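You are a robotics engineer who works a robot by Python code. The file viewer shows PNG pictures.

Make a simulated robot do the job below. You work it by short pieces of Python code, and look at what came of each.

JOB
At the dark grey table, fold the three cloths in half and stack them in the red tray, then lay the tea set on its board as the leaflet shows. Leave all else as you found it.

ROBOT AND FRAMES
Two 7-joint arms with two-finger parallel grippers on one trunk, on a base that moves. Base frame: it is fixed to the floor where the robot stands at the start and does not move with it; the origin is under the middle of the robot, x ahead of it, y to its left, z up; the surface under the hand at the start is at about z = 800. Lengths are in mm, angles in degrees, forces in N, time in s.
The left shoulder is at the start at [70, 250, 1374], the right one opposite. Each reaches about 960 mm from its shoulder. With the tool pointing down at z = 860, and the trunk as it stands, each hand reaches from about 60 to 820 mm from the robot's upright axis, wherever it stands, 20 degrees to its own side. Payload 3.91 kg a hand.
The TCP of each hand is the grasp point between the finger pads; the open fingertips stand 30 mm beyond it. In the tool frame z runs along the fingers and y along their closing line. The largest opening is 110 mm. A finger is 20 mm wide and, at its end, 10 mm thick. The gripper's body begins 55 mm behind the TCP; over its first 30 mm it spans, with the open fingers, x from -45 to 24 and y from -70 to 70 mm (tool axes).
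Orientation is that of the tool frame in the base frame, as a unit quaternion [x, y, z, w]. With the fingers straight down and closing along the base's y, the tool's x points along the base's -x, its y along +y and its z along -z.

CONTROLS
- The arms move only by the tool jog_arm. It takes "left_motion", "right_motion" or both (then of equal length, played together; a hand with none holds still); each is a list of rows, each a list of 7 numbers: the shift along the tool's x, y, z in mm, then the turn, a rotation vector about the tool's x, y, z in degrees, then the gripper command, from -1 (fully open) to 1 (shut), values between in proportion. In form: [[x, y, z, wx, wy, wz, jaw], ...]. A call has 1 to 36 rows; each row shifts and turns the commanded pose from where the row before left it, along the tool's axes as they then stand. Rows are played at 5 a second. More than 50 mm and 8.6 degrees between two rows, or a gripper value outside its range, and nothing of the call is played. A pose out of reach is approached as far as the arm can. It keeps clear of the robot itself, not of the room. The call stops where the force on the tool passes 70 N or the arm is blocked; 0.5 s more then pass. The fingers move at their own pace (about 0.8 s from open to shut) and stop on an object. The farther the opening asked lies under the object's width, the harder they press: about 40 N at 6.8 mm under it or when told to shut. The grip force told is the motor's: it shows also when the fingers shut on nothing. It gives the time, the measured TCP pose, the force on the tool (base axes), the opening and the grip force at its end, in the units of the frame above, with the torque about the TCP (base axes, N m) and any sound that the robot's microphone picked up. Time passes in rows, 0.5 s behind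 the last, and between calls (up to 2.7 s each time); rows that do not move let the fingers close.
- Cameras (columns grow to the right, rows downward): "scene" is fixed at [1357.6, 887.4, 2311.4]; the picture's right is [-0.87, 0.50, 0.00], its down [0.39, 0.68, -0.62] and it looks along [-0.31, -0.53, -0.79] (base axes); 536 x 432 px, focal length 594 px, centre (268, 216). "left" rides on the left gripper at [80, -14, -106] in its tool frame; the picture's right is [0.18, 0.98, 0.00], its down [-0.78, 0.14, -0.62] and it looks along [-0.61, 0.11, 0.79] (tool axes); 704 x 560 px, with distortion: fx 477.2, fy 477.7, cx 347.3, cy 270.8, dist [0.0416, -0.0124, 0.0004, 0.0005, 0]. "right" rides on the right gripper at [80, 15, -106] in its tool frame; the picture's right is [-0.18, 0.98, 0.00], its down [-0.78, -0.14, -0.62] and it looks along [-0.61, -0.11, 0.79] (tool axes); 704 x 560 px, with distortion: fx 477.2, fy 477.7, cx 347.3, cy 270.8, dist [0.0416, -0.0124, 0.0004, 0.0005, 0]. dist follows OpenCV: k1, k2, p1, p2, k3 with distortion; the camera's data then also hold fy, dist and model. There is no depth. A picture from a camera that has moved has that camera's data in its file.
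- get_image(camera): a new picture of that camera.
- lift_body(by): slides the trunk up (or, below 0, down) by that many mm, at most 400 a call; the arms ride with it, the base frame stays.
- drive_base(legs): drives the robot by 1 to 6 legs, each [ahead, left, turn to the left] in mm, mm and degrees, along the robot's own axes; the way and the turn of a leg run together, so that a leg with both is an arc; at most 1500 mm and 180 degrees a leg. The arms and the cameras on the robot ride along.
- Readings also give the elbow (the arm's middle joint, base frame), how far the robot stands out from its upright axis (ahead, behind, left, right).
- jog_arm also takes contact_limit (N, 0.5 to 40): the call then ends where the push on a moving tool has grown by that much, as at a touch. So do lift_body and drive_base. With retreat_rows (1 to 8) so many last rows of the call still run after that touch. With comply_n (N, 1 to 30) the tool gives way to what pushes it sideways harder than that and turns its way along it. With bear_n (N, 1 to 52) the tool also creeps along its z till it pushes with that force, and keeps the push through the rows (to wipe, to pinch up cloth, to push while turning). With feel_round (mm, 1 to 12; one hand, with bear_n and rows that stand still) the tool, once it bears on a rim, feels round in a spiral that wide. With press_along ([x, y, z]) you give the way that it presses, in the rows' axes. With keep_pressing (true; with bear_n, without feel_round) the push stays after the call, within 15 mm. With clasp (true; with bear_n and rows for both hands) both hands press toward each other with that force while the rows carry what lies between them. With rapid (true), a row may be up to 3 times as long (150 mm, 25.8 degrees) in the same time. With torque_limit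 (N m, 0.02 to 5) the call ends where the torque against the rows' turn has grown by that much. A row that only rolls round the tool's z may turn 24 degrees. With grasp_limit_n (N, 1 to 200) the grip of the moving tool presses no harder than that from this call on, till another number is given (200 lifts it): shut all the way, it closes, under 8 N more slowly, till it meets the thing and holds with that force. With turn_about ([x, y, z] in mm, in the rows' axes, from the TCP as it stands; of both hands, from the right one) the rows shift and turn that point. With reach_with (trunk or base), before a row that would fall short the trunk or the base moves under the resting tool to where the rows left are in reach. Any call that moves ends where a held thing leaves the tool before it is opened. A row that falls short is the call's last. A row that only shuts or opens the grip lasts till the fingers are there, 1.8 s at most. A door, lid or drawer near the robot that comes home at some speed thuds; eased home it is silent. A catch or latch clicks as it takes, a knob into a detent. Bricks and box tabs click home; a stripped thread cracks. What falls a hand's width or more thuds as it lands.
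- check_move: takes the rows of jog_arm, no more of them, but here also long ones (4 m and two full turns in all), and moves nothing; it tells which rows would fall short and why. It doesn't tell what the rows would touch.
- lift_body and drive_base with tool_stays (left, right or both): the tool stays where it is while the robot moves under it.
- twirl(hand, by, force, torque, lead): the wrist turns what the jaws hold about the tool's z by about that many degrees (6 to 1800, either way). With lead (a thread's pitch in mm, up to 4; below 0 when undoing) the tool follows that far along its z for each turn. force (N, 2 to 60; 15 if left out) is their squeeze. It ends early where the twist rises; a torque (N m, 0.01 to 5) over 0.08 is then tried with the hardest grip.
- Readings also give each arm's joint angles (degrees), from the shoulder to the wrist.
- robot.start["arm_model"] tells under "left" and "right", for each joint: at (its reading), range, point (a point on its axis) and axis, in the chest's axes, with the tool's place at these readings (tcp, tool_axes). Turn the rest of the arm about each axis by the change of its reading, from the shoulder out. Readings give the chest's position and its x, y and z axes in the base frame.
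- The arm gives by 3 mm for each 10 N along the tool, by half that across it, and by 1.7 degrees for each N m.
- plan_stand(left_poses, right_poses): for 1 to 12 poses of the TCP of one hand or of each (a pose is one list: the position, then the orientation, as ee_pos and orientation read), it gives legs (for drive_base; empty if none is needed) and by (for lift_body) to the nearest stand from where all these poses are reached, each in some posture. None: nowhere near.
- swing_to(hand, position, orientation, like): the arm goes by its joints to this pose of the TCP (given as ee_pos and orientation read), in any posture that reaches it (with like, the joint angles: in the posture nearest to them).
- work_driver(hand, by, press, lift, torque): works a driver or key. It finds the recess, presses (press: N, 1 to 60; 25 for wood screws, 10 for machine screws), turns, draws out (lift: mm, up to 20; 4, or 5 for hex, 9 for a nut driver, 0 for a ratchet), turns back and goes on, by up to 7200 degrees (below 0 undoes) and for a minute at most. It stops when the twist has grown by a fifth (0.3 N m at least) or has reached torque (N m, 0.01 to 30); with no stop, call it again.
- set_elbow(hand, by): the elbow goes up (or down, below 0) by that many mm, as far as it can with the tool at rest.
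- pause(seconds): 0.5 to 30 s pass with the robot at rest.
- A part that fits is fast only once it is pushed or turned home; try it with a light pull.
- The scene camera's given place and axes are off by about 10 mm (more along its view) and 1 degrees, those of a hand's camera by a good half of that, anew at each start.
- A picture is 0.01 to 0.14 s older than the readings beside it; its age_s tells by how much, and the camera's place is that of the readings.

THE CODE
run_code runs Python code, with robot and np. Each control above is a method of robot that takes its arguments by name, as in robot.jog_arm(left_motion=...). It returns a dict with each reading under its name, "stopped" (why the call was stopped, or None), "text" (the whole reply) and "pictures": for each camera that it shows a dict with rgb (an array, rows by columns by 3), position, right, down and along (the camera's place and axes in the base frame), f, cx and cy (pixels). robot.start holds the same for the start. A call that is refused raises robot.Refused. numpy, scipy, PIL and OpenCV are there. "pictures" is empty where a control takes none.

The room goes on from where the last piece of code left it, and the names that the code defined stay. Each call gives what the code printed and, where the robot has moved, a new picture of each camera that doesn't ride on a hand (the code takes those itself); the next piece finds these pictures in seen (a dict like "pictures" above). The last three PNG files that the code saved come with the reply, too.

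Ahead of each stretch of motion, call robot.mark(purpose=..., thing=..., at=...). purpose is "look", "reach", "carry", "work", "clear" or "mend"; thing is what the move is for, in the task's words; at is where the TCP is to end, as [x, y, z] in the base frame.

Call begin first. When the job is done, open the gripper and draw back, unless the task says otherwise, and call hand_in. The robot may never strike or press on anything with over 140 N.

Request:
begin()

```text
The code runs in /workdir/runs/start0.
t: 0.0
left_ee_pos: [499.8, 8.1, 960.5]
left_orientation: [0.001, 1.0, 0.001, -0.005]
left_force: [0.0, 0.0, 0.0]
left_wrist_torque: [0.0, 0.0, 0.0]
left_finger_gap: 109.9
left_grasp_force: 0.0
left_joint angles: [42.7, 15.6, -65.0, 97.4, 45.8, -101.6, 66.7]
left_elbow: [340.9, 339.9, 1092.9]
right_ee_pos: [443.5, -375.5, 1000.9]
right_orientation: [0.001, 1.0, -0.001, 0.003]
right_force: [0.0, 0.0, 0.0]
right_wrist_torque: [0.0, 0.0, 0.0]
right_finger_gap: 109.9
right_grasp_force: 0.1
right_joint angles: [22.5, 65.3, -40.0, 118.5, -117.7, 87.9, -137.8]
right_elbow: [153.0, -608.0, 1214.0]
trunk travel left (down, up): [-809.0, 131.0]
robot x, y, heading: [-1.6, 0.7, 0.0]
stands out: [550.0, 290.0, 410.0, 700.0]
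chest position: [4.2, -1.9, 1373.6]
chest axes: [[1.0, 0.0, -0.0031], [0.0, 1.0, 0.0014], [0.0031, -0.0014, 1.0]]
at 0 s; pictures: scene
```

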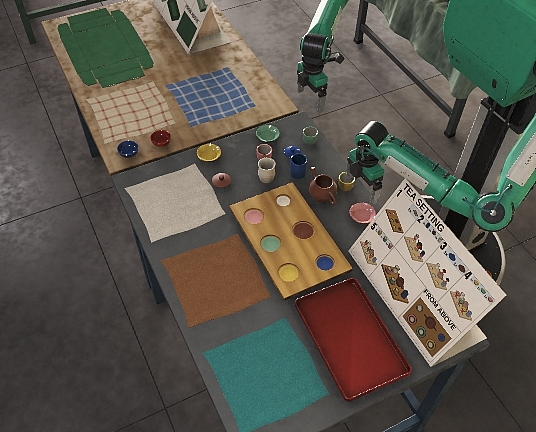

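```python
from PIL import Image
import cv2, json
print({k:(v if k not in('pictures','arm_model','text') else '...') for k,v in robot.start.items()})
print(robot.start['arm_model'])
def save(p,name,scale=1):
    im=Image.fromarray(p['rgb'])
    if scale!=1: im=im.resize((int(im.width*scale),int(im.height*scale)),Image.LANCZOS)
    im.save(name)
S0=robot.start['pictures']['scene']
print({k:v for k,v in S0.items() if k!='rgb'})
save(S0,'s.png',3)
L=robot.get_image(camera='left'); R=robot.get_image(camera='right')
print(L.keys())
L0=L['pictures']['left'];R0=R['pictures']['right']
print({k:v for k,v in L0.items() if k!='rgb'})
save(L0,'l.png',1.5);save(R0,'r.png',1.5)
```

```text
{'stopped': None, 'text': '...', 't': 0.0, 'left_ee_pos': [499.8, 8.1, 960.5], 'left_orientation': [0.001, 1.0, 0.001, -0.005], 'left_force': [0.0, 0.0, 0.0], 'left_wrist_torque': [0.0, 0.0, 0.0], 'left_finger_gap': 109.9, 'left_grasp_force': 0.0, 'left_joint angles': [42.7, 15.6, -65.0, 97.4, 45.8, -101.6, 66.7], 'left_elbow': [340.9, 339.9, 1092.9], 'right_ee_pos': [443.5, -375.5, 1000.9], 'right_orientation': [0.001, 1.0, -0.001, 0.003], 'right_force': [0.0, 0.0, 0.0], 'right_wrist_torque': [0.0, 0.0, 0.0], 'right_finger_gap': 109.9, 'right_grasp_force': 0.1, 'right_joint angles': [22.5, 65.3, -40.0, 118.5, -117.7, 87.9, -137.8], 'right_elbow': [153.0, -608.0, 1214.0], 'trunk travel left (down, up)': [-809.0, 131.0], 'robot x, y, heading': [-1.6, 0.7, 0.0], 'stands out': [550.0, 290.0, 410.0, 700.0], 'chest position': [4.2, -1.9, 1373.6], 'chest axes': [[1.0, 0.0, -0.0031], [0.0, 1.0, 0.0014], [0.0031, -0.0014, 1.0]], 'pictures': '...', 'arm_model': '...'}
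{'left': {'at': [42.69, 15.57, -65.0, 97.4, 45.82, -101.58, 66.71], 'range': [[-66.0, 170.0], [-23.0, 147.0], [-147.0, 147.0], [2.0, 144.0], [-164.0, 164.0], [-115.0, 115.0], [-172.0, 172.0]], 'point': [[65.7, 176.3, 0.3], [65.7, 251.9, 0.2], [144.4, 284.0, -84.6], [337.4, 341.4, -280.1], [397.4, 237.9, -270.1], [494.8, 11.4, -219.7], [494.5, 11.3, -274.7]], 'axis': [[0.0, -1.0, 0.0014], [0.7329, 0.0009, 0.6804], [-0.6554, -0.2674, 0.7064], [-0.587, -0.4081, -0.6992], [-0.3869, 0.9, -0.2006], [-0.9191, -0.394, 0.0049], [0.0046, 0.0017, 1.0]], 'slides': [False, False, False, False, False, False, False], 'tcp': [493.9, 11.1, -409.7], 'tool_axes': [[-1.0, 0.0015, 0.0046], [0.0015, 1.0, -0.0017], [-0.0046, -0.0017, -1.0]]}, 'right': {'at': [22.48, 65.28, -40.01, 118.48, -117.69, 87.88, -137.79], 'range': [[-66.0, 170.0], [-23.0, 147.0], [-147.0, 147.0], [2.0, 144.0], [-164.0, 164.0], [-115.0, 115.0], [-172.0, 172.0]], 'point': [[65.7, -172.5, 0.8], [65.7, -248.1, 0.9], [85.0, -357.2, -45.3], [148.8, -606.3, -157.9], [248.4, -540.5, -170.7], [435.1, -372.0, -178.5], [435.8, -372.3, -233.5]], 'axis': [[0.0, -1.0, 0.0014], [-0.9228, -0.0005, -0.3852], [0.1611, -0.9089, -0.3846], [0.3253, -0.3191, 0.8902], [0.7422, 0.6694, -0.0313], [-0.67, 0.7423, -0.0112], [0.0117, -0.0045, -0.9999]], 'slides': [False, False, False, False, False, False, False], 'tcp': [437.3, -372.9, -368.5], 'tool_axes': [[-0.9999, 0.0024, -0.0118], [0.0024, 1.0, -0.0045], [0.0117, -0.0045, -0.9999]]}}
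{'position': array([1357.6,  887.4, 2311.4]), 'right': array([-0.8659,  0.5002,  0.    ]), 'down': array([ 0.3935,  0.6812, -0.6173]), 'along': array([-0.3088, -0.5346, -0.7867]), 'f': 593.5, 'cx': 268.0, 'cy': 216.0, 'age_s': 0.096}
dict_keys(['stopped', 'text', 'taken', 'pictures'])
{'position': array([ 421. ,   -6.4, 1066.6]), 'right': array([-0.1769,  0.9843,  0.003 ]), 'down': array([0.7826, 0.1389, 0.6069]), 'along': array([ 0.5969,  0.1098, -0.7947]), 'f': 477.2, 'cx': 347.3, 'cy': 270.8, 'fy': 477.7, 'dist': array([ 0.0416, -0.0124,  0.0004,  0.0005,  0.    ]), 'model': 'radial', 'age_s': 0.099}
at 0 s; pictures: s.png, l.png, r.png
```

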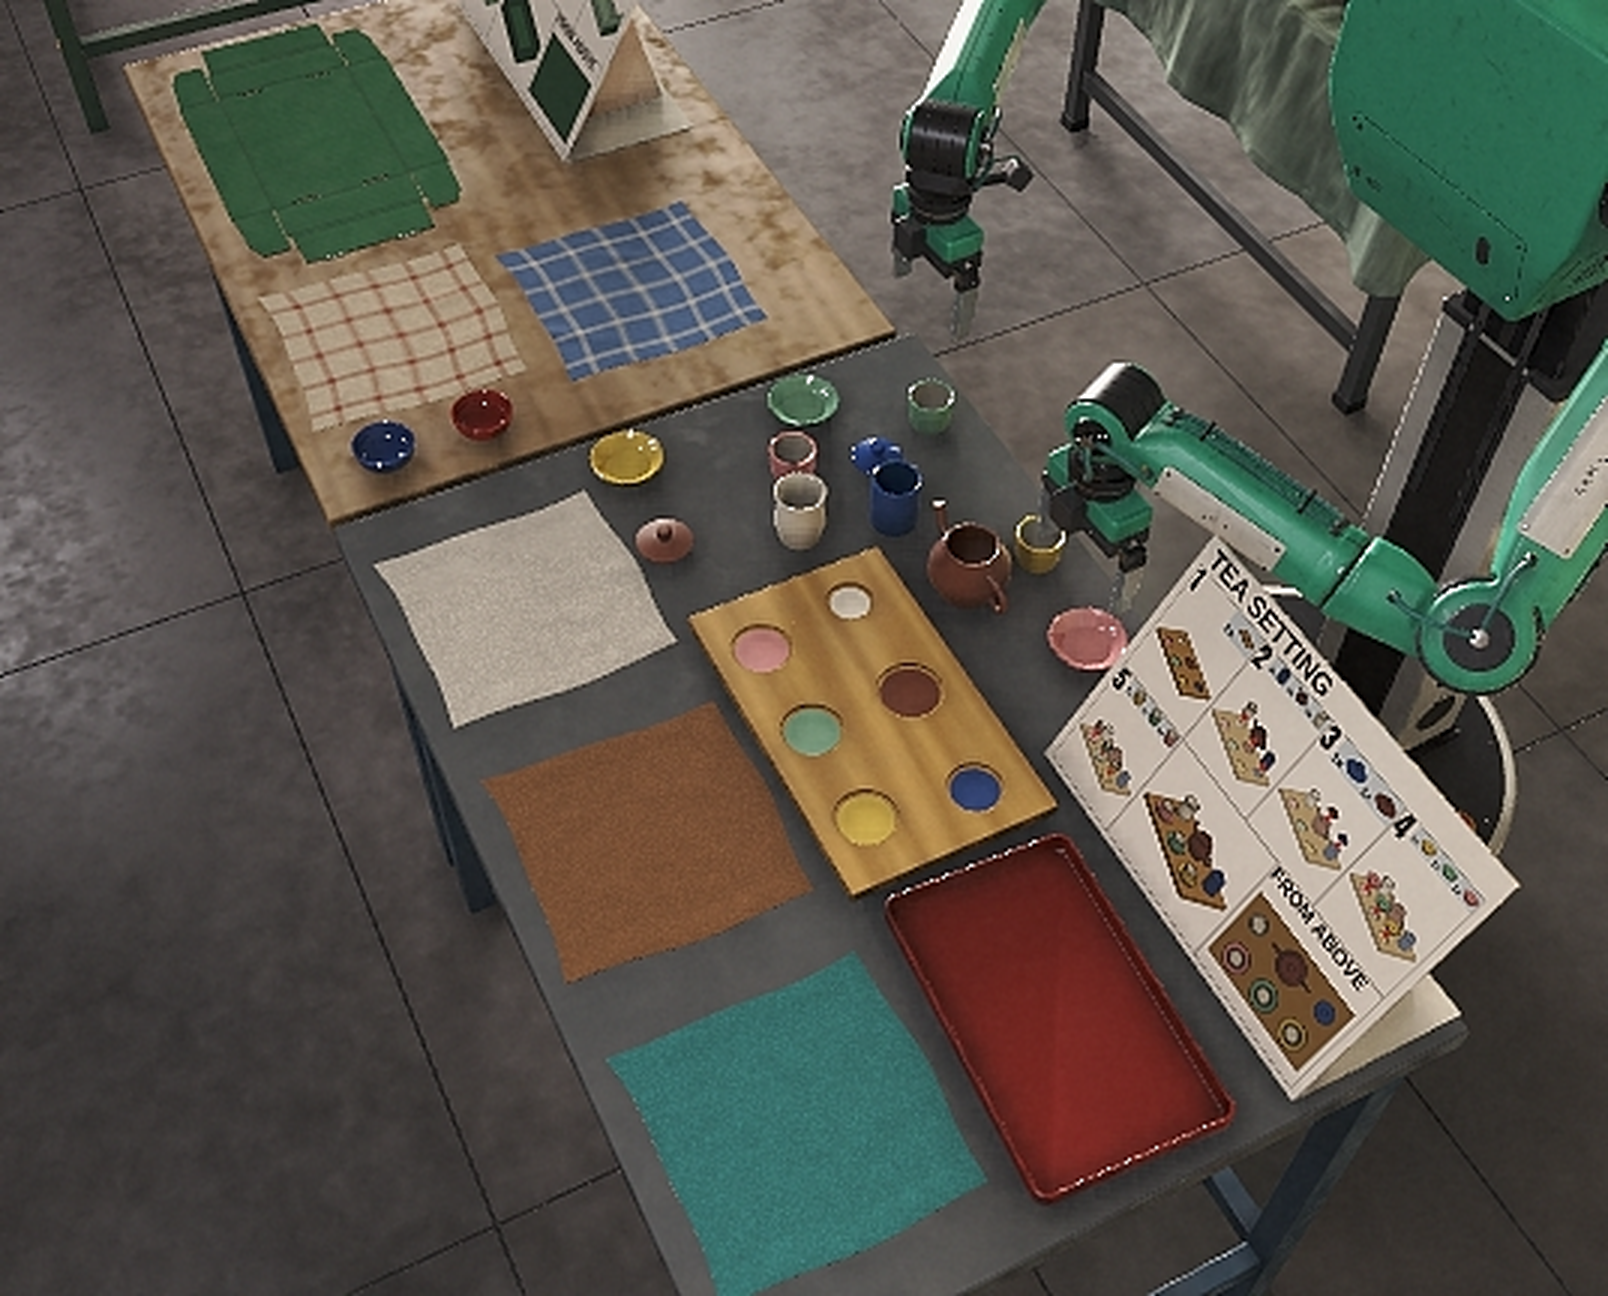

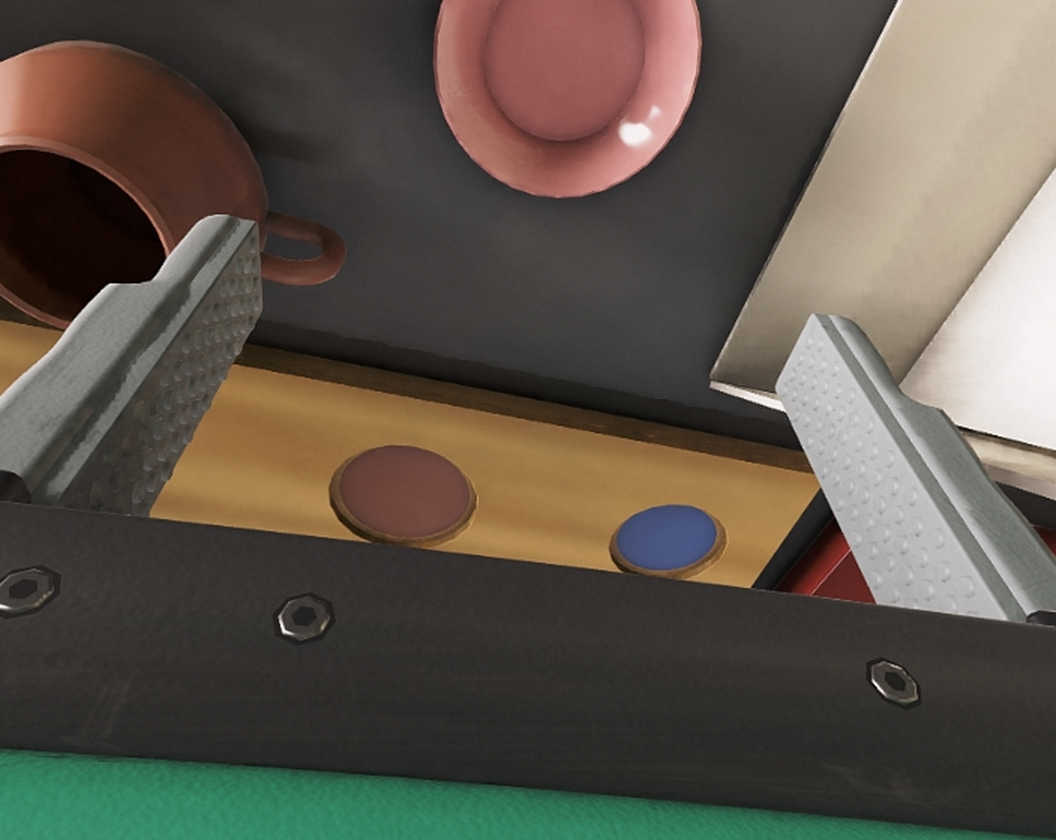

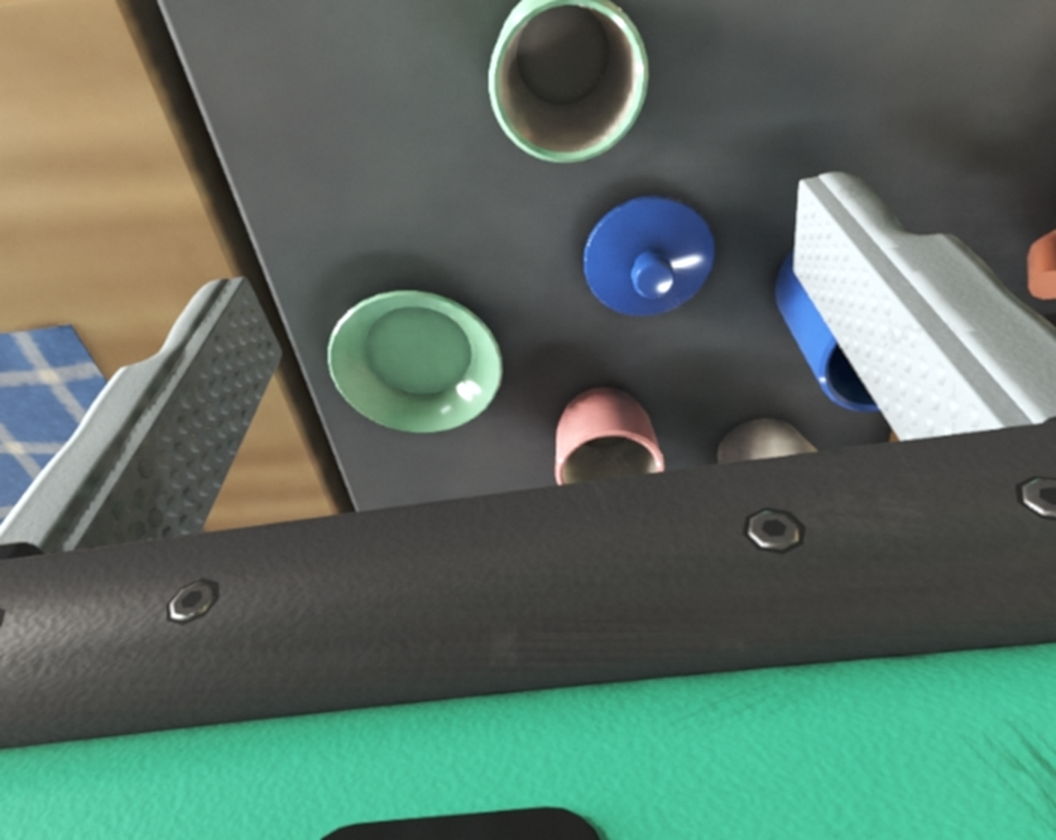

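```python
from scipy.spatial.transform import Rotation as Rot
def camR(p): return np.array([p['right'],p['down'],p['along']],float)
def proj(p,P):
    P=np.asarray(P,float); q=(P-np.array(p['position']))@camR(p).T
    x=q[...,0]/q[...,2];y=q[...,1]/q[...,2]
    if 'dist' in p:
        k1,k2,p1,p2,k3=p['dist'];r2=x*x+y*y;rad=1+k1*r2+k2*r2*r2+k3*r2**3
        x,y=x*rad+2*p1*x*y+p2*(r2+2*x*x),y*rad+p1*(r2+2*y*y)+2*p2*x*y
    return np.stack([p['f']*x+p['cx'],p.get('fy',p['f'])*y+p['cy']],-1)
def ray(p,u,v):
    if 'dist' in p:
        K=np.array([[p['f'],0,p['cx']],[0,p.get('fy',p['f']),p['cy']],[0,0,1]])
        x,y=cv2.undistortPoints(np.array([[[u,v]]],float),K,np.array(p['dist']))[0,0]
    else: x=(u-p['cx'])/p['f'];y=(v-p['cy'])/p['f']
    d=np.array([x,y,1])@camR(p);return d/np.linalg.norm(d)
def bp(p,u,v,z=800):
    d=ray(p,u,v);o=np.array(p['position']);return o+d*(z-o[2])/d[2]
def ortho(p,x0,x1,y0,y1,z=800,s=1.0,name=None,grid=100,rgb=None):
    # picture: up = +x, left = +y
    xs=np.arange(x1,x0,-1/s);ys=np.arange(y1,y0,-1/s)
    X,Y=np.meshgrid(xs,ys,indexing='ij')
    P=np.stack([X,Y,np.full_like(X,z)],-1)
    uv=proj(p,P).astype(np.float32)
    im=cv2.remap(p['rgb'] if rgb is None else rgb,uv[...,0],uv[...,1],cv2.INTER_CUBIC)
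    dep=(P-np.array(p['position']))@np.array(p['along']); im[dep<=0]=0
    im=np.ascontiguousarray(im)
    if grid:
        ov=im.copy()
        for x in range(int(np.ceil(x0/grid))*grid,int(x1)+1,grid):
            r=int(round((x1-x)*s));cv2.line(ov,(0,r),(im.shape[1],r),(255,255,0),1);cv2.putText(im,str(x),(2,r-2),0,0.45,(255,255,255),1);cv2.putText(ov,str(x),(2,r-2),0,0.45,(255,255,255),1)
        for y in range(int(np.ceil(y0/grid))*grid,int(y1)+1,grid):
            c=int(round((y1-y)*s));cv2.line(ov,(c,0),(c,im.shape[0]),(255,255,0),1);cv2.putText(im,str(y),(c+2,12),0,0.45,(255,255,255),1);cv2.putText(ov,str(y),(c+2,12),0,0.45,(255,255,255),1)
        im=cv2.addWeighted(im,0.7,ov,0.3,0)
    if name: Image.fromarray(im).save(name)
    return im
def scene_avg(n=8):
    ps=[robot.get_image(camera='scene')['pictures']['scene'] for i in range(n)]
    p=dict(ps[0]);p['rgb']=np.mean([q['rgb'].astype(float) for q in ps],0).round().astype(np.uint8);return p
SA=scene_avg(8)
ortho(SA,300,1250,-600,800,800,1.1,'o.png')
im=Image.fromarray(SA['rgb']).crop((340,170,515,375));im.resize((im.width*7,im.height*7),Image.LANCZOS).save('leaf.png')
```

```text
at 0 s; pictures: o.png, leaf.png
```

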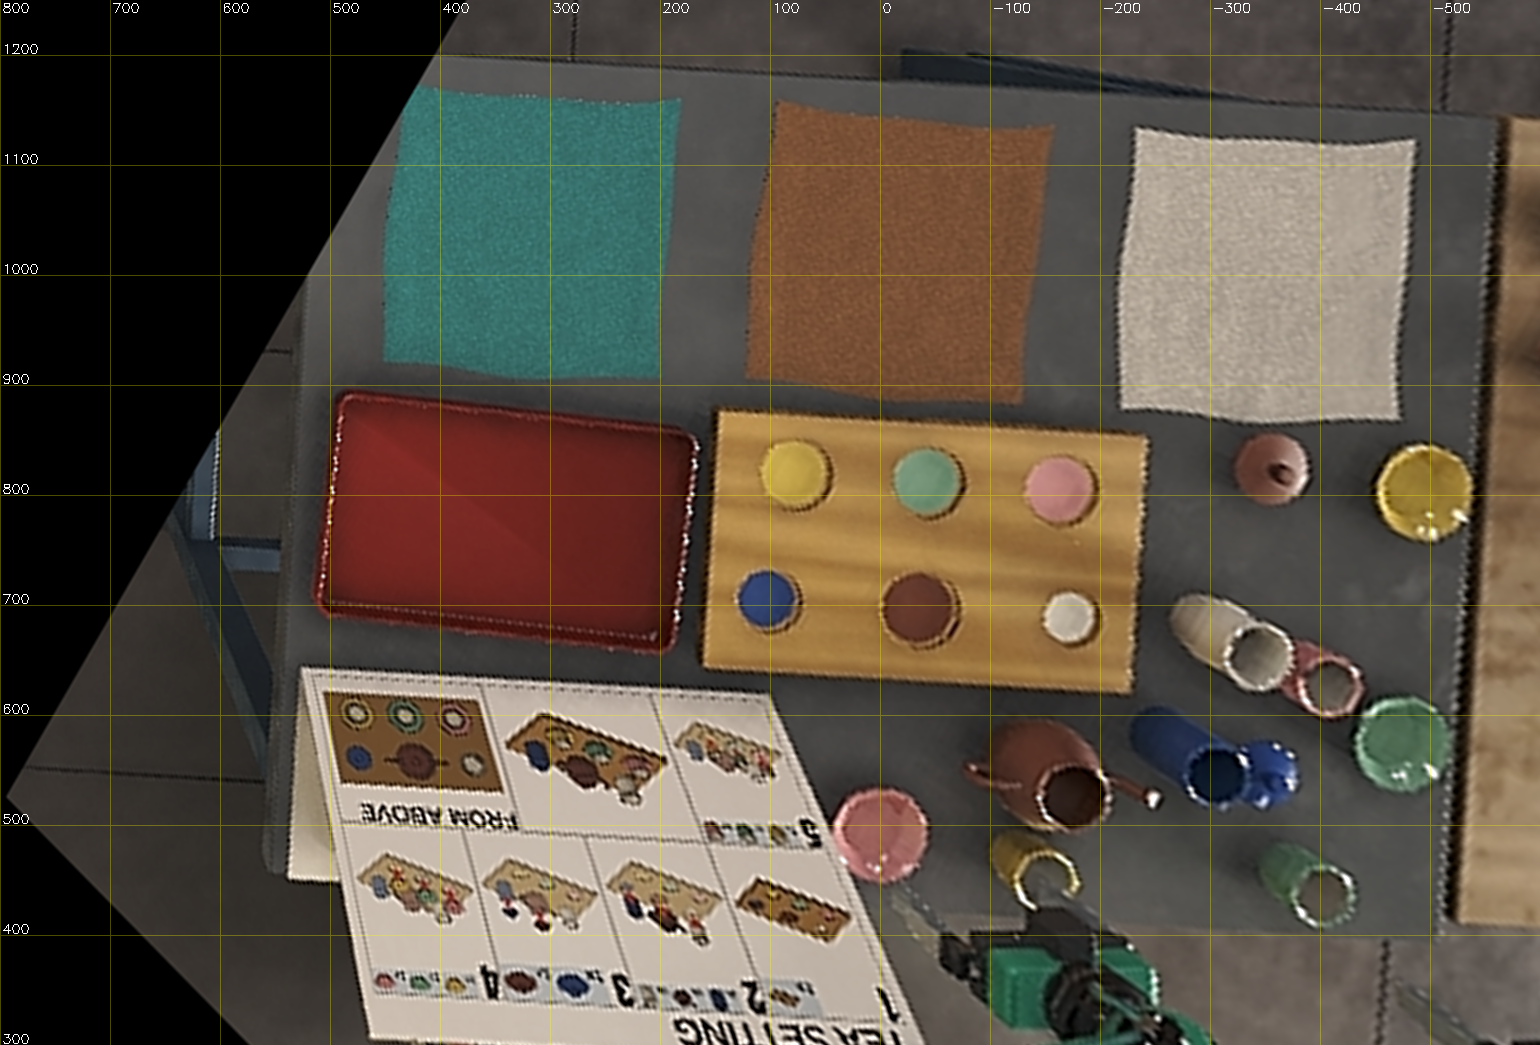

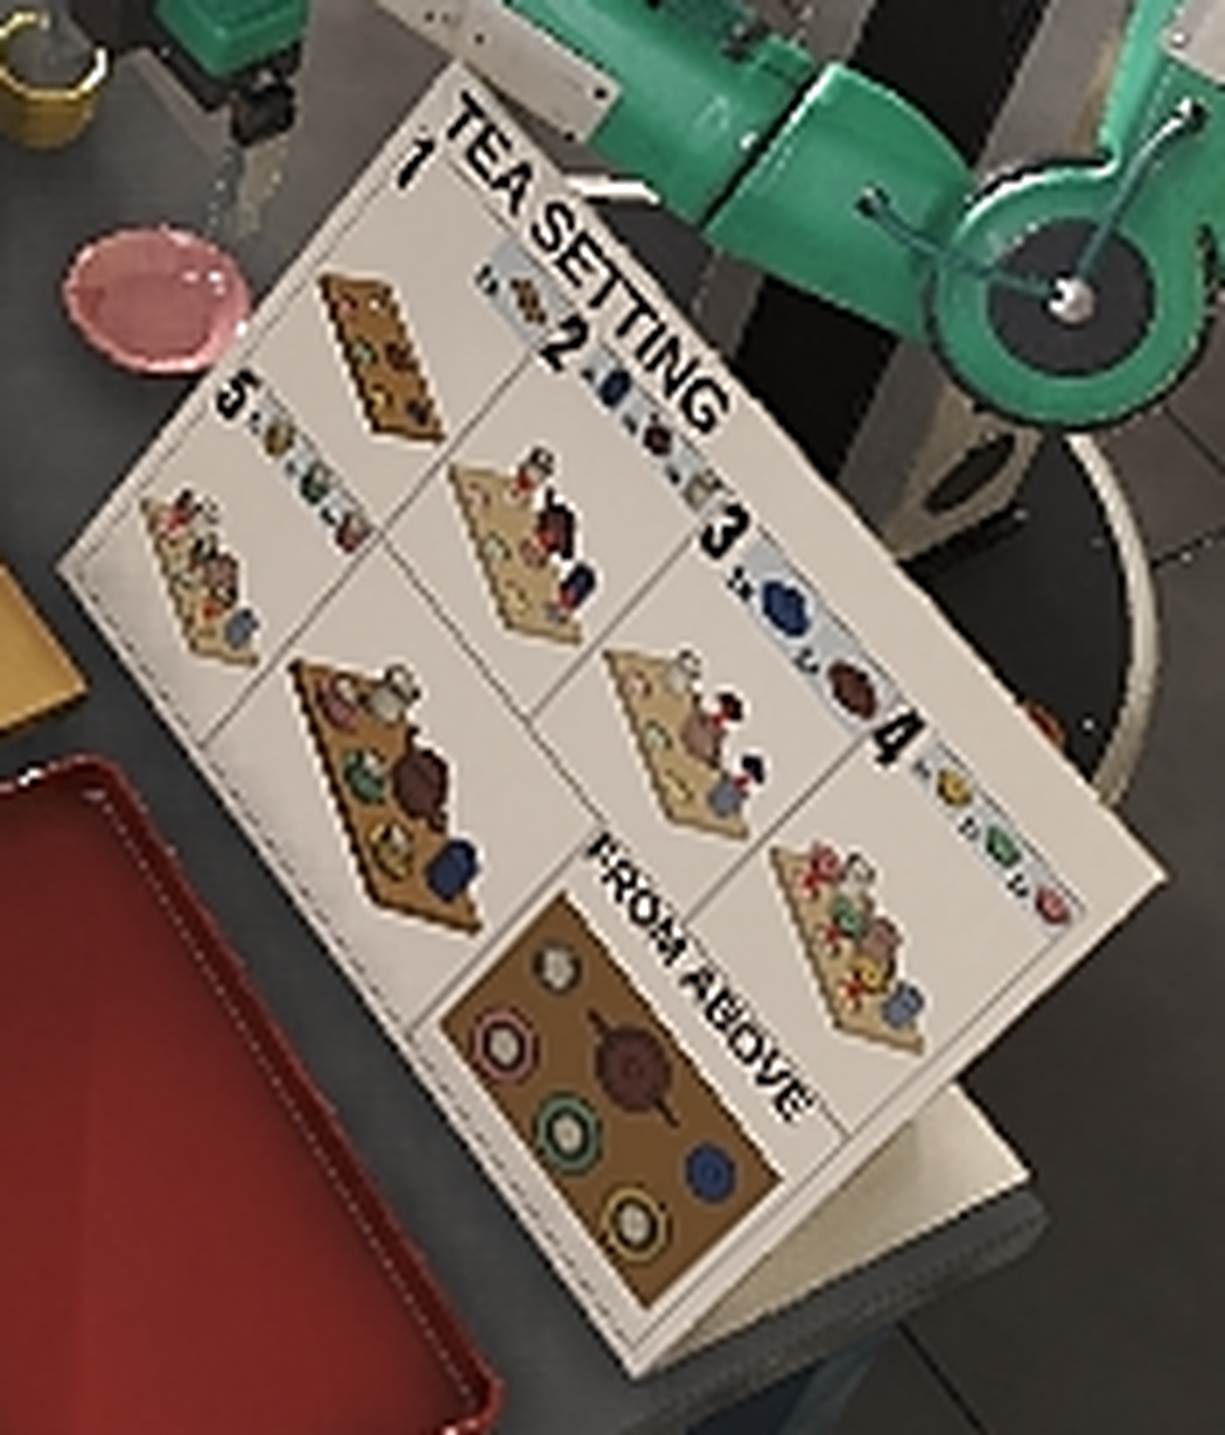

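```python
SA=scene_avg(24)
src=np.float32([[458,62],[1168,876],[636,1378],[57,568]])/7+np.float32([340,170])-0.5
W,H=1500,1060
M=cv2.getPerspectiveTransform(src,np.float32([[0,0],[W,0],[W,H],[0,H]]))
Image.fromarray(cv2.warpPerspective(SA['rgb'],M,(W,H),flags=cv2.INTER_LANCZOS4)).save('leaf.png')
ortho(SA,-1200,2400,-2200,1500,0,0.35,'floor.png',grid=200)
for nm,(u,v) in dict(leafTL=src[0],leafTR=src[1],leafBR=src[2],leafBL=src[3]).items(): print(nm,[bp(SA,u,v,z).round() for z in (800,1000,1050,1100)])
```

```text
leafTL [array([279., -47., 800.]), array([ 422.,   76., 1000.]), array([ 457.,  107., 1050.]), array([ 493.,  138., 1100.])]
leafTR [array([306., 464., 800.]), array([ 445.,  520., 1000.]), array([ 480.,  534., 1050.]), array([ 515.,  548., 1100.])]
leafBR [array([643., 527., 800.]), array([ 737.,  574., 1000.]), array([ 761.,  586., 1050.]), array([ 785.,  598., 1100.])]
leafBL [array([619., 102., 800.]), array([ 717.,  206., 1000.]), array([ 741.,  232., 1050.]), array([ 766.,  258., 1100.])]
at 0 s; pictures: leaf.png, floor.png
```

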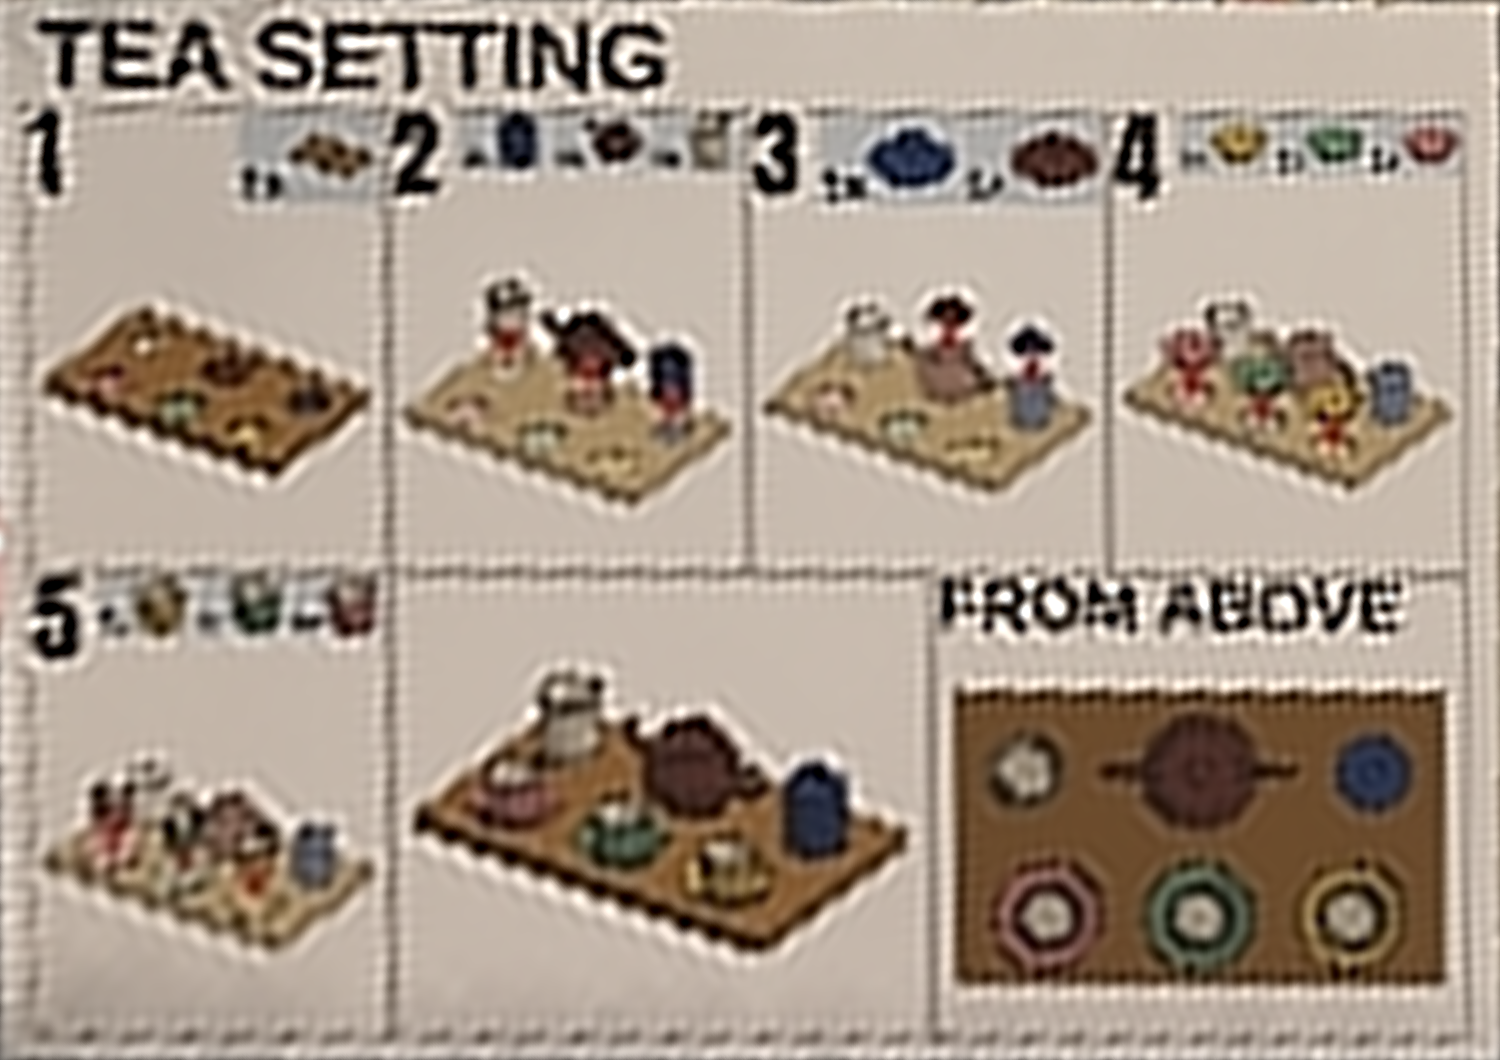

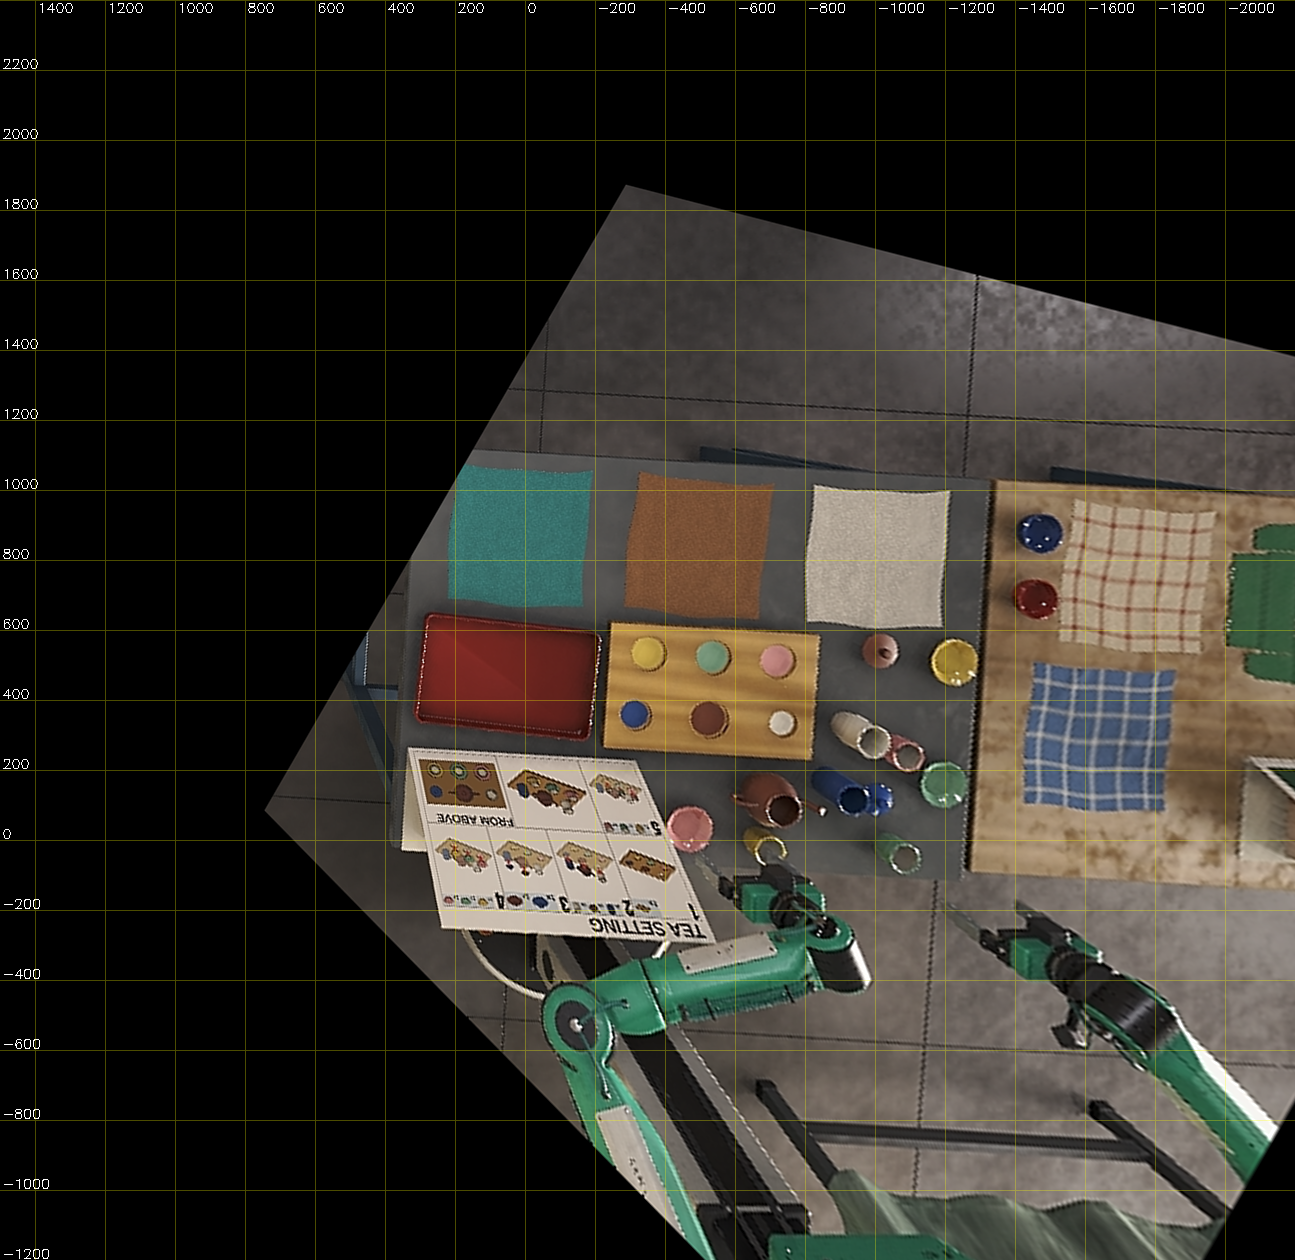

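```python
ST=dict(robot.start)
GR={'left':-1.0,'right':-1.0}
def upd(r,show=True):
    global ST
    ST.update({k:v for k,v in r.items() if k not in('pictures',)})
    if show:
        print('t',r.get('t'),'stopped:',r.get('stopped'),'| base',r.get('robot x, y, heading'),'out',r.get('stands out'),'chest',r.get('chest position'))
        for h in('left','right'):
            if h+'_ee_pos' in r: print(' ',h,r[h+'_ee_pos'],r[h+'_orientation'],'F',r[h+'_force'],'gap',r[h+'_finger_gap'],'g',r[h+'_grasp_force'],'elb',r[h+'_elbow'],'q',r[h+'_joint angles'])
        known=('t:','left_','right_','trunk travel','robot x','stands out','chest ')
        ex=[l for l in r['text'].split('\n') if l.strip() and not l.startswith(known)]
        if ex: print('  TEXT:',ex)
    return r
def pose(h): return np.array(ST[h+'_ee_pos'],float),Rot.from_quat(ST[h+'_orientation'])
DOWN=Rot.from_quat([0,1,0,0])
def Rz(a): return Rot.from_euler('z',a,degrees=True)
def Ry(a): return Rot.from_euler('y',a,degrees=True)
def Rx(a): return Rot.from_euler('x',a,degrees=True)
def ori(yaw=0,tilt=0,tdir=0):
    # tool down, turned by yaw about base z; fingers then leaned by tilt toward the base direction tdir
    ax=np.array([np.sin(np.radians(tdir)),-np.cos(np.radians(tdir)),0])
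    return Rot.from_rotvec(ax*np.radians(tilt))*Rz(yaw)*DOWN
def gcmd(gap): return float(np.clip(1-2*gap/110,-1,1))
def slerp(A,B,t): return A*Rot.from_rotvec((A.inv()*B).as_rotvec()*t)
def dense(start,wps,g0,blend=25,N=60):
    # wps: (pos,R,grip); returns fine samples with rounded corners
    P=[start[0]];Rs=[start[1]];G=[g0]
    for w in wps:
        P.append(np.array(w[0],float) if w[0] is not None else P[-1]);Rs.append(w[1] if len(w)>1 and w[1] is not None else Rs[-1]);G.append(w[2] if len(w)>2 and w[2] is not None else G[-1])
    n=len(P)-1;out=[]
    Ls=[max(np.linalg.norm(P[i+1]-P[i]),1e-6) for i in range(n)]
    for i in range(n):
        for k in range(N):
            t=k/N;p=P[i]+(P[i+1]-P[i])*t
            for j,d in((i,t*Ls[i]),(i+1,-(1-t)*Ls[i])):
                if 0<j<n and blend>0:
                    b=min(blend,Ls[j-1]*0.45,Ls[j]*0.45)
                    if abs(d)<b:
                        s=(d+b)/(2*b);a=P[j]-(P[j]-P[j-1])/Ls[j-1]*b;c=P[j]+(P[j+1]-P[j])/Ls[j]*b
                        p=(1-s)**2*a+2*s*(1-s)*P[j]+s*s*c
            out.append((p,slerp(Rs[i],Rs[i+1],t),G[i]+(G[i+1]-G[i])*t))
    out.append((P[-1],Rs[-1],G[-1]));return out
def to_rows(start,poses):
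    p,R=start;rows=[]
    for q,Q,g in poses:
        rows.append([*R.inv().apply(q-p),*np.degrees((R.inv()*Q).as_rotvec()),float(np.clip(g,-1,1))]);p,R=q,Q
    return [[round(float(x),3) for x in r] for r in rows]
def plan(left=None,right=None,v=40,w=7.5,blend=25,ease=True,nmin=1,starts=None):
    H={h:x for h,x in(('left',left),('right',right)) if x is not None}
    starts=starts or {h:pose(h) for h in H}
    D={h:dense(starts[h],x,GR[h],blend) for h,x in H.items()}
    m=len(next(iter(D.values())));assert all(len(d)==m for d in D.values())
    c=np.full(m-1,1e-6)
    for d in D.values():
        c=np.maximum(c,[max(np.linalg.norm(d[i+1][0]-d[i][0])/v,np.degrees((d[i][1].inv()*d[i+1][1]).magnitude())/w) for i in range(m-1)])
    s=np.r_[0,np.cumsum(c)];T=s[-1]
    if ease and T>2:
        n=max(int(np.ceil(T+1.2)),nmin);wt=np.ones(n);wt[0]=.55;wt[-1]=.35
        if n>3: wt[-2]=.9
    else: n=max(int(np.ceil(T)),nmin);wt=np.ones(n)
    ts=np.cumsum(wt)/wt.sum()*T;out={}
    for h,d in D.items():
        ps=[]
        for t in ts:
            f=np.interp(t,s,np.arange(m));i=min(int(f),m-2);a=f-i
            ps.append((d[i][0]*(1-a)+d[i+1][0]*a,slerp(d[i][1],d[i+1][1],a),d[i][2]*(1-a)+d[i+1][2]*a))
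        ps[-1]=d[-1]
        out[h+'_motion']=to_rows(starts[h],ps)
    return out
def check(**k):
    pl=plan(**k);n=len(next(iter(pl.values())))
    r=robot.check_move(**{a:b[:36] for a,b in pl.items()});print(n,'rows:',r['text']);return r
def jog(pl,show=True,**kw):
    n=len(next(iter(pl.values())))
    for i in range(0,n,36):
        r=robot.jog_arm(**{a:b[i:i+36] for a,b in pl.items()},**kw)
        for a,b in pl.items(): GR[a.split('_')[0]]=b[i:i+36][-1][6]
        upd(r,show and (i+36>=n or r['stopped'] is not None))
        if r['stopped']: break
    return r
def move(left=None,right=None,v=40,w=7.5,blend=25,ease=True,nmin=1,show=True,**kw):
    return jog(plan(left,right,v,w,blend,ease,nmin),show,**kw)
def cam(h): return robot.get_image(camera=h)['pictures'][h]
print(ori(0,20,0).apply([0,0,1]))
r=check(left=[([430,20,1090],ori(0,5)),([330,130,1170],ori(0,20))],right=[([400,-300,1100],ori(0,5)),([330,-150,1170],ori(0,20))]);print(r)
# table leg and bar positions
im=Image.fromarray(SA['rgb']).crop((330,300,536,432));im.resize((im.width*6,im.height*6),Image.LANCZOS).point(lambda v:min(255,v*2)).save('a.png')
```

```text
[ 0.34202014  0.         -0.93969262]
10 rows: left hand would fall short: row 9, 10 (row 9: joint 4 at its end (1 is at the shoulder); short by 32.0 mm and 3.0 degrees; the last pose is in reach with the trunk moved by -200.0 mm; with reach_with the robot looks for a place from which the rows are in reach)
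right hand would fall short: row 7, 8, 9, 10 (row 7: joint 4 at its end (1 is at the shoulder); short by 33.0 mm and 3.0 degrees; the last pose is in reach with the trunk moved by -200.0 mm; with reach_with the robot looks for a place from which the rows are in reach)
{'stopped': None, 'text': 'left hand would fall short: row 9, 10 (row 9: joint 4 at its end (1 is at the shoulder); short by 32.0 mm and 3.0 degrees; the last pose is in reach with the trunk moved by -200.0 mm; with reach_with the robot looks for a place from which the rows are in reach)\nright hand would fall short: row 7, 8, 9, 10 (row 7: joint 4 at its end (1 is at the shoulder); short by 33.0 mm and 3.0 degrees; the last pose is in reach with the trunk moved by -200.0 mm; with reach_with the robot looks for a place from which the rows are in reach)', 'left hand would fall short': 'row 9, 10 (row 9: joint 4 at its end (1 is at the shoulder); short by 32.0 mm and 3.0 degrees; the last pose is in reach with the trunk moved by -200.0 mm; with reach_with the robot looks for a place from which the rows are in reach)', 'right hand would fall short': 'row 7, 8, 9, 10 (row 7: joint 4 at its end (1 is at the shoulder); short by 33.0 mm and 3.0 degrees; the last pose is in reach with the trunk moved by -200.0 mm; with reach_with the robot looks for a place from which the rows are in reach)', 'pictures': {}}
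at 0 s; pictures: scene, a.png
```

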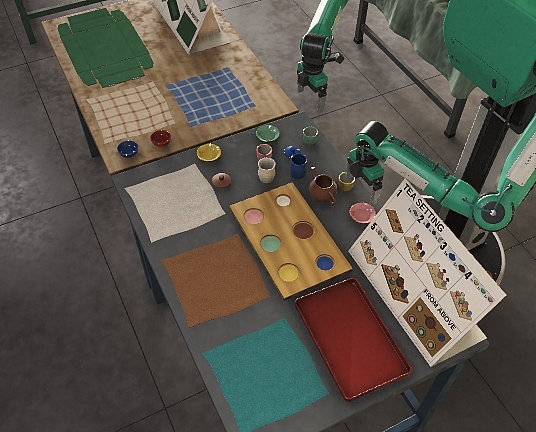

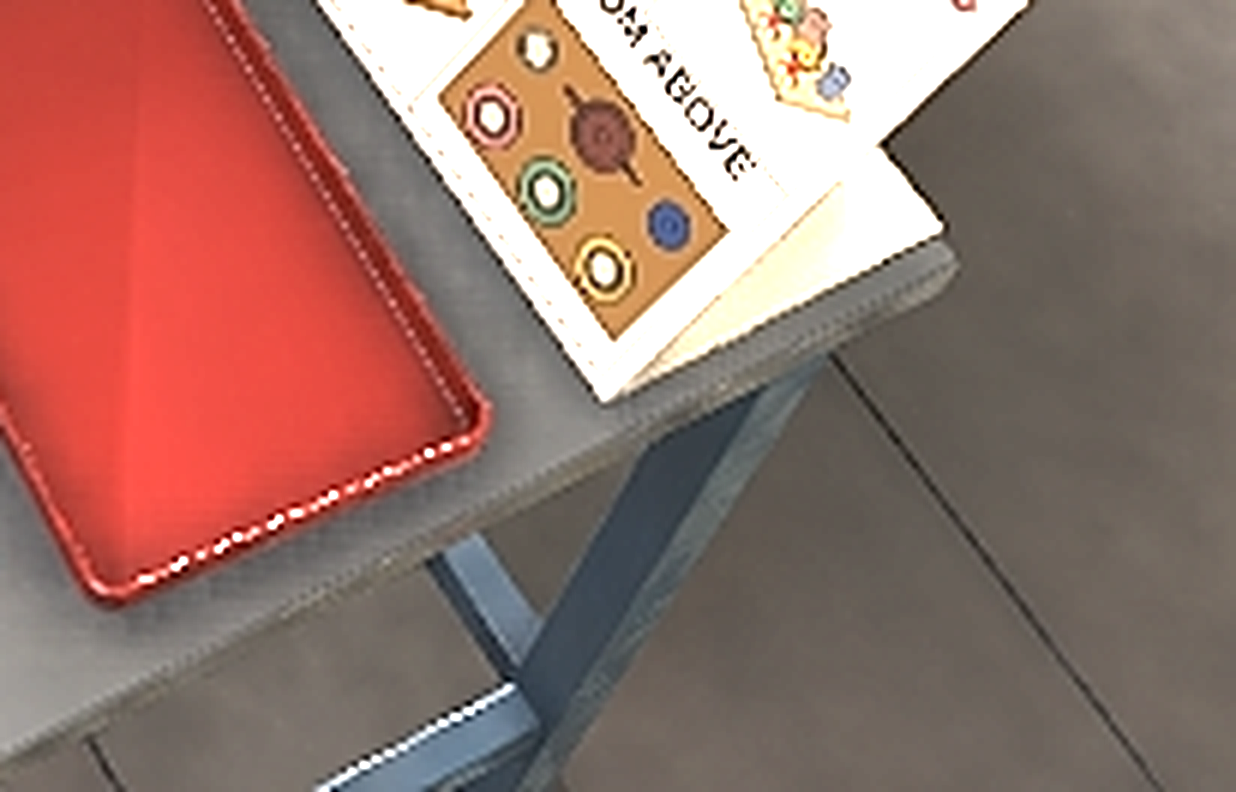

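```python
AM=robot.start['arm_model']
def fk(h,q,chest=None,axes=None):
    m=AM[h];R=np.eye(3);t=np.zeros(3);pts=[]
    for i in range(7):
        p=np.array(m['point'][i]);a=np.array(m['axis'][i]);a=a/np.linalg.norm(a)
        pts.append(R@p+t)
        Q=Rot.from_rotvec(a*np.radians(q[i]-m['at'][i])).as_matrix()
        t=R@(p-Q@p)+t;R=R@Q
    tcp=R@np.array(m['tcp'])+t;TA=R@np.array(m['tool_axes']).T
    c=np.array(ST['chest position'] if chest is None else chest);A=np.array(ST['chest axes'] if axes is None else axes).T
    return A@tcp+c,Rot.from_matrix(A@TA),[A@p+c for p in pts]
def ik(h,p,R,q0,chest=None,axes=None,it=60):
    q=np.array(q0,float);rg=np.array(AM[h]['range'])
    for _ in range(it):
        a,B,_p=fk(h,q,chest,axes);e=np.r_[p-a,(R*B.inv()).as_rotvec()*300]
        if np.linalg.norm(e)<0.3:break
        J=np.zeros((6,7))
        for i in range(7):
            d=q.copy();d[i]+=0.1;a2,B2,_p=fk(h,d,chest,axes);J[:,i]=np.r_[a2-a,(B2*B.inv()).as_rotvec()*300]/0.1
        dq=J.T@np.linalg.solve(J@J.T+0.05*np.eye(6),e);dq*=min(1,8/np.abs(dq).max());q=np.clip(q+dq,rg[:,0]+1,rg[:,1]-1)
    return q,np.linalg.norm(e)
for h,s in(('left',1),('right',-1)):
    q=ST[h+'_joint angles'];a,B,pts=fk(h,q);print(h,a.round(),[p.round() for p in pts])
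    for P,R in(([400,150*s,1100],ori(0,20)),([400,150*s,1100],ori(0,30)),([420,120*s,1080],ori(-90*s,20)),([470,85*s,830],ori(-90*s,0)),([760,85*s,830],ori(-90*s,20))):
        q,e=ik(h,np.array(P),R,q);print(P,q.round(),round(e,1),fk(h,q)[2][3].round())
r=check(left=[([440,20,1080],ori(0,8)),([400,130,1110],ori(0,25))],right=[([420,-300,1070],ori(0,8)),([400,-150,1110],ori(0,25))])
```

```text
left [497.  10. 962.] [array([  70.,  174., 1374.]), array([  70.,  250., 1374.]), array([ 148.,  282., 1289.]), array([ 341.,  340., 1093.]), array([ 401.,  237., 1103.]), array([ 498.,   10., 1152.]), array([ 498.,   10., 1097.])]
[400, 150, 1100] [  41.   39.  -60.  141.   41. -110.   77.] 0.0 [ 288.  490. 1139.]
[400, 150, 1100] [  40.   41.  -64.  143.   27. -108.   78.] 7.7 [ 279.  498. 1139.]
[420, 120, 1080] [ 62.  40. -84. 135.  46. -97.   0.] 0.2 [ 354.  489. 1224.]
[470, 85, 830] [ 49.  27. -90.  93.  51. -74. -18.] 0.1 [ 345.  415. 1134.]
[760, 85, 830] [ 58.   5. -85.  37.  53. -51. -47.] 0.1 [ 410.  265. 1164.]
right [ 440. -374. 1004.] [array([  70., -174., 1374.]), array([  70., -250., 1374.]), array([  89., -359., 1328.]), array([ 153., -608., 1215.]), array([ 252., -542., 1202.]), array([ 439., -374., 1194.]), array([ 439., -374., 1139.])]
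[400, -150, 1100] [  35.   36.  -54.  141. -143.  114. -108.] 0.1 [ 272. -474. 1111.]
[400, -150, 1100] [  34.   38.  -59.  143. -156.  110. -107.] 7.5 [ 262. -485. 1112.]
[420, -120, 1080] [  77.   39. -100.  135. -129.   87. -171.] 0.3 [ 384. -487. 1301.]
[470, -85, 830] [  87.    6. -146.   93. -101.   33. -171.] 28.1 [ 467. -283. 1334.]
[760, -85, 830] [  71.    1. -130.   38.  -89.   36. -171.] 252.8 [ 445. -242. 1235.]
9 rows: every row is in reach
at 0 s; pictures: scene
```

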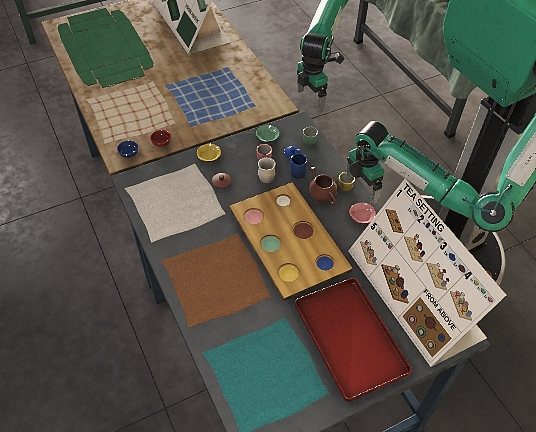

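```python
for q0 in ([35,36,-54,141,40,-110,72],[35,36,-54,141,-40,110,-72],[35,20,-40,135,30,-105,70]):
    q=q0
    for P,R in(([420,-150,1100],ori(0,25)),([420,-120,1080],ori(90,20)),([470,-85,830],ori(90,0)),([760,-85,830],ori(90,20))):
        q,e=ik('right',np.array(P),R,q);print(P,q.round(),round(e,1),fk('right',q)[2][3].round())
    print()
```

```text
[420, -150, 1100] [  37.   38.  -56.  140.   33. -110.   71.] 0.0 [ 275. -481. 1119.]
[420, -120, 1080] [  57.   39.  -78.  135.   44. -100.   -3.] 0.0 [ 343. -485. 1199.]
[470, -85, 830] [ 45.  27. -85.  93.  49. -77. -21.] 0.1 [ 329. -414. 1117.]
[760, -85, 830] [ 57.   5. -80.  37.  49. -52. -48.] 0.1 [ 406. -264. 1156.]

[420, -150, 1100] [  46.   42.  -66.  140. -143.  105. -101.] 0.0 [ 300. -503. 1166.]
[420, -120, 1080] [  77.   39. -100.  135. -129.   87. -171.] 0.3 [ 384. -487. 1301.]
[470, -85, 830] [  87.    6. -146.   93. -101.   33. -171.] 28.1 [ 467. -283. 1334.]
[760, -85, 830] [  71.    1. -130.   38.  -89.   36. -171.] 252.8 [ 445. -242. 1235.]

[420, -150, 1100] [  30.   33.  -48.  140.   28. -114.   64.] 0.3 [ 252. -456. 1083.]
[420, -120, 1080] [  50.   38.  -72.  135.   42. -104.   -7.] 0.0 [ 328. -478. 1169.]
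[470, -85, 830] [ 40.  26. -79.  93.  45. -80. -24.] 0.1 [ 310. -410. 1097.]
[760, -85, 830] [ 55.   4. -74.  37.  45. -54. -50.] 0.1 [ 400. -261. 1147.]
at 0 s; pictures: none, as the robot has not moved
```

```python
robot.mark(purpose='reach',thing='cloths (hands up and in for the drive round the table)',at=[400,130,1100])
r=move(left=[([440,20,1070],ori(0,8)),([400,130,1100],ori(0,22))])
robot.mark(purpose='reach',thing='cloths (hands up and in for the drive round the table)',at=[410,-150,1090])
r=upd(robot.swing_to(hand='right',position=[410,-150,1090],orientation=list(ori(0,22).as_quat()),like=[35,37,-54,140,33,-110,70]))
```

```text
t 2.1 stopped: None | base [-1.6, 0.7, 0.0] out [500.0, 290.0, 570.0, 690.0] chest [4.0, -1.3, 1373.5]
  left [400.0, 130.5, 1100.3] [0.0, 0.981, 0.0, 0.193] F [-0.2, -0.6, -0.2] gap 109.9 g 0.0 elb [341.9, 495.9, 1214.0] q [58.9, 40.8, -79.5, 140.9, 44.1, -102.3, 91.0]
  right [443.8, -375.4, 1001.1] [0.001, 1.0, 0.0, 0.002] F [-0.1, 0.1, -0.2] gap 109.9 g 0.1 elb [153.0, -608.2, 1214.9] q [22.5, 65.3, -40.0, 118.3, -117.6, 87.9, -138.0]
  TEXT: ["left joints allow a turn about the tool's z of: [310.0, -100.0]"]
t 7.5 stopped: None | base [-1.6, 0.7, 0.0] out [430.0, 290.0, 570.0, 570.0] chest [4.1, -0.1, 1373.8]
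  left [400.1, 131.3, 1100.1] [-0.001, 0.982, -0.001, 0.191] F [-0.5, 0.0, 0.3] gap 109.9 g 0.0 elb [341.9, 495.9, 1214.0] q [58.9, 40.7, -79.4, 140.8, 44.4, -102.4, 91.0]
  right [409.9, -149.8, 1089.4] [-0.002, 0.982, 0.0, 0.189] F [-0.1, -0.1, 0.1] gap 109.9 g 0.1 elb [280.0, -491.1, 1132.9] q [39.2, 39.5, -59.7, 139.9, 36.4, -108.7, 75.1]
at 8 s; pictures: scene
```

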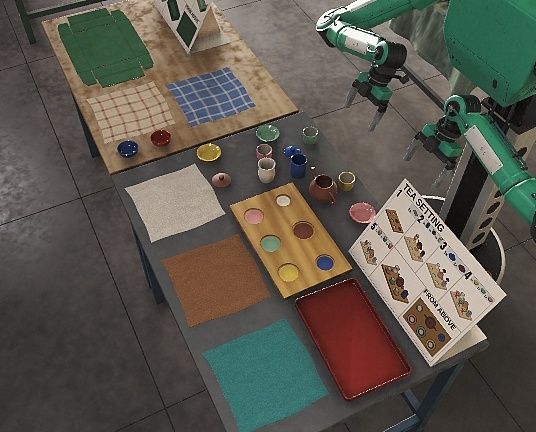

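```python
L1=cam('left');R1=cam('right');S1=scene_avg(16)
def both(L,R,name,s=1,rot=True):
    a=np.hstack([np.rot90(L['rgb'],2) if rot else L['rgb'],np.rot90(R['rgb'],2) if rot else R['rgb']])
    im=Image.fromarray(a);im.resize((int(im.width*s),int(im.height*s)),Image.LANCZOS).save(name)
both(L1,R1,'a.png',1.1)
```

```text
at 8 s; pictures: a.png
```

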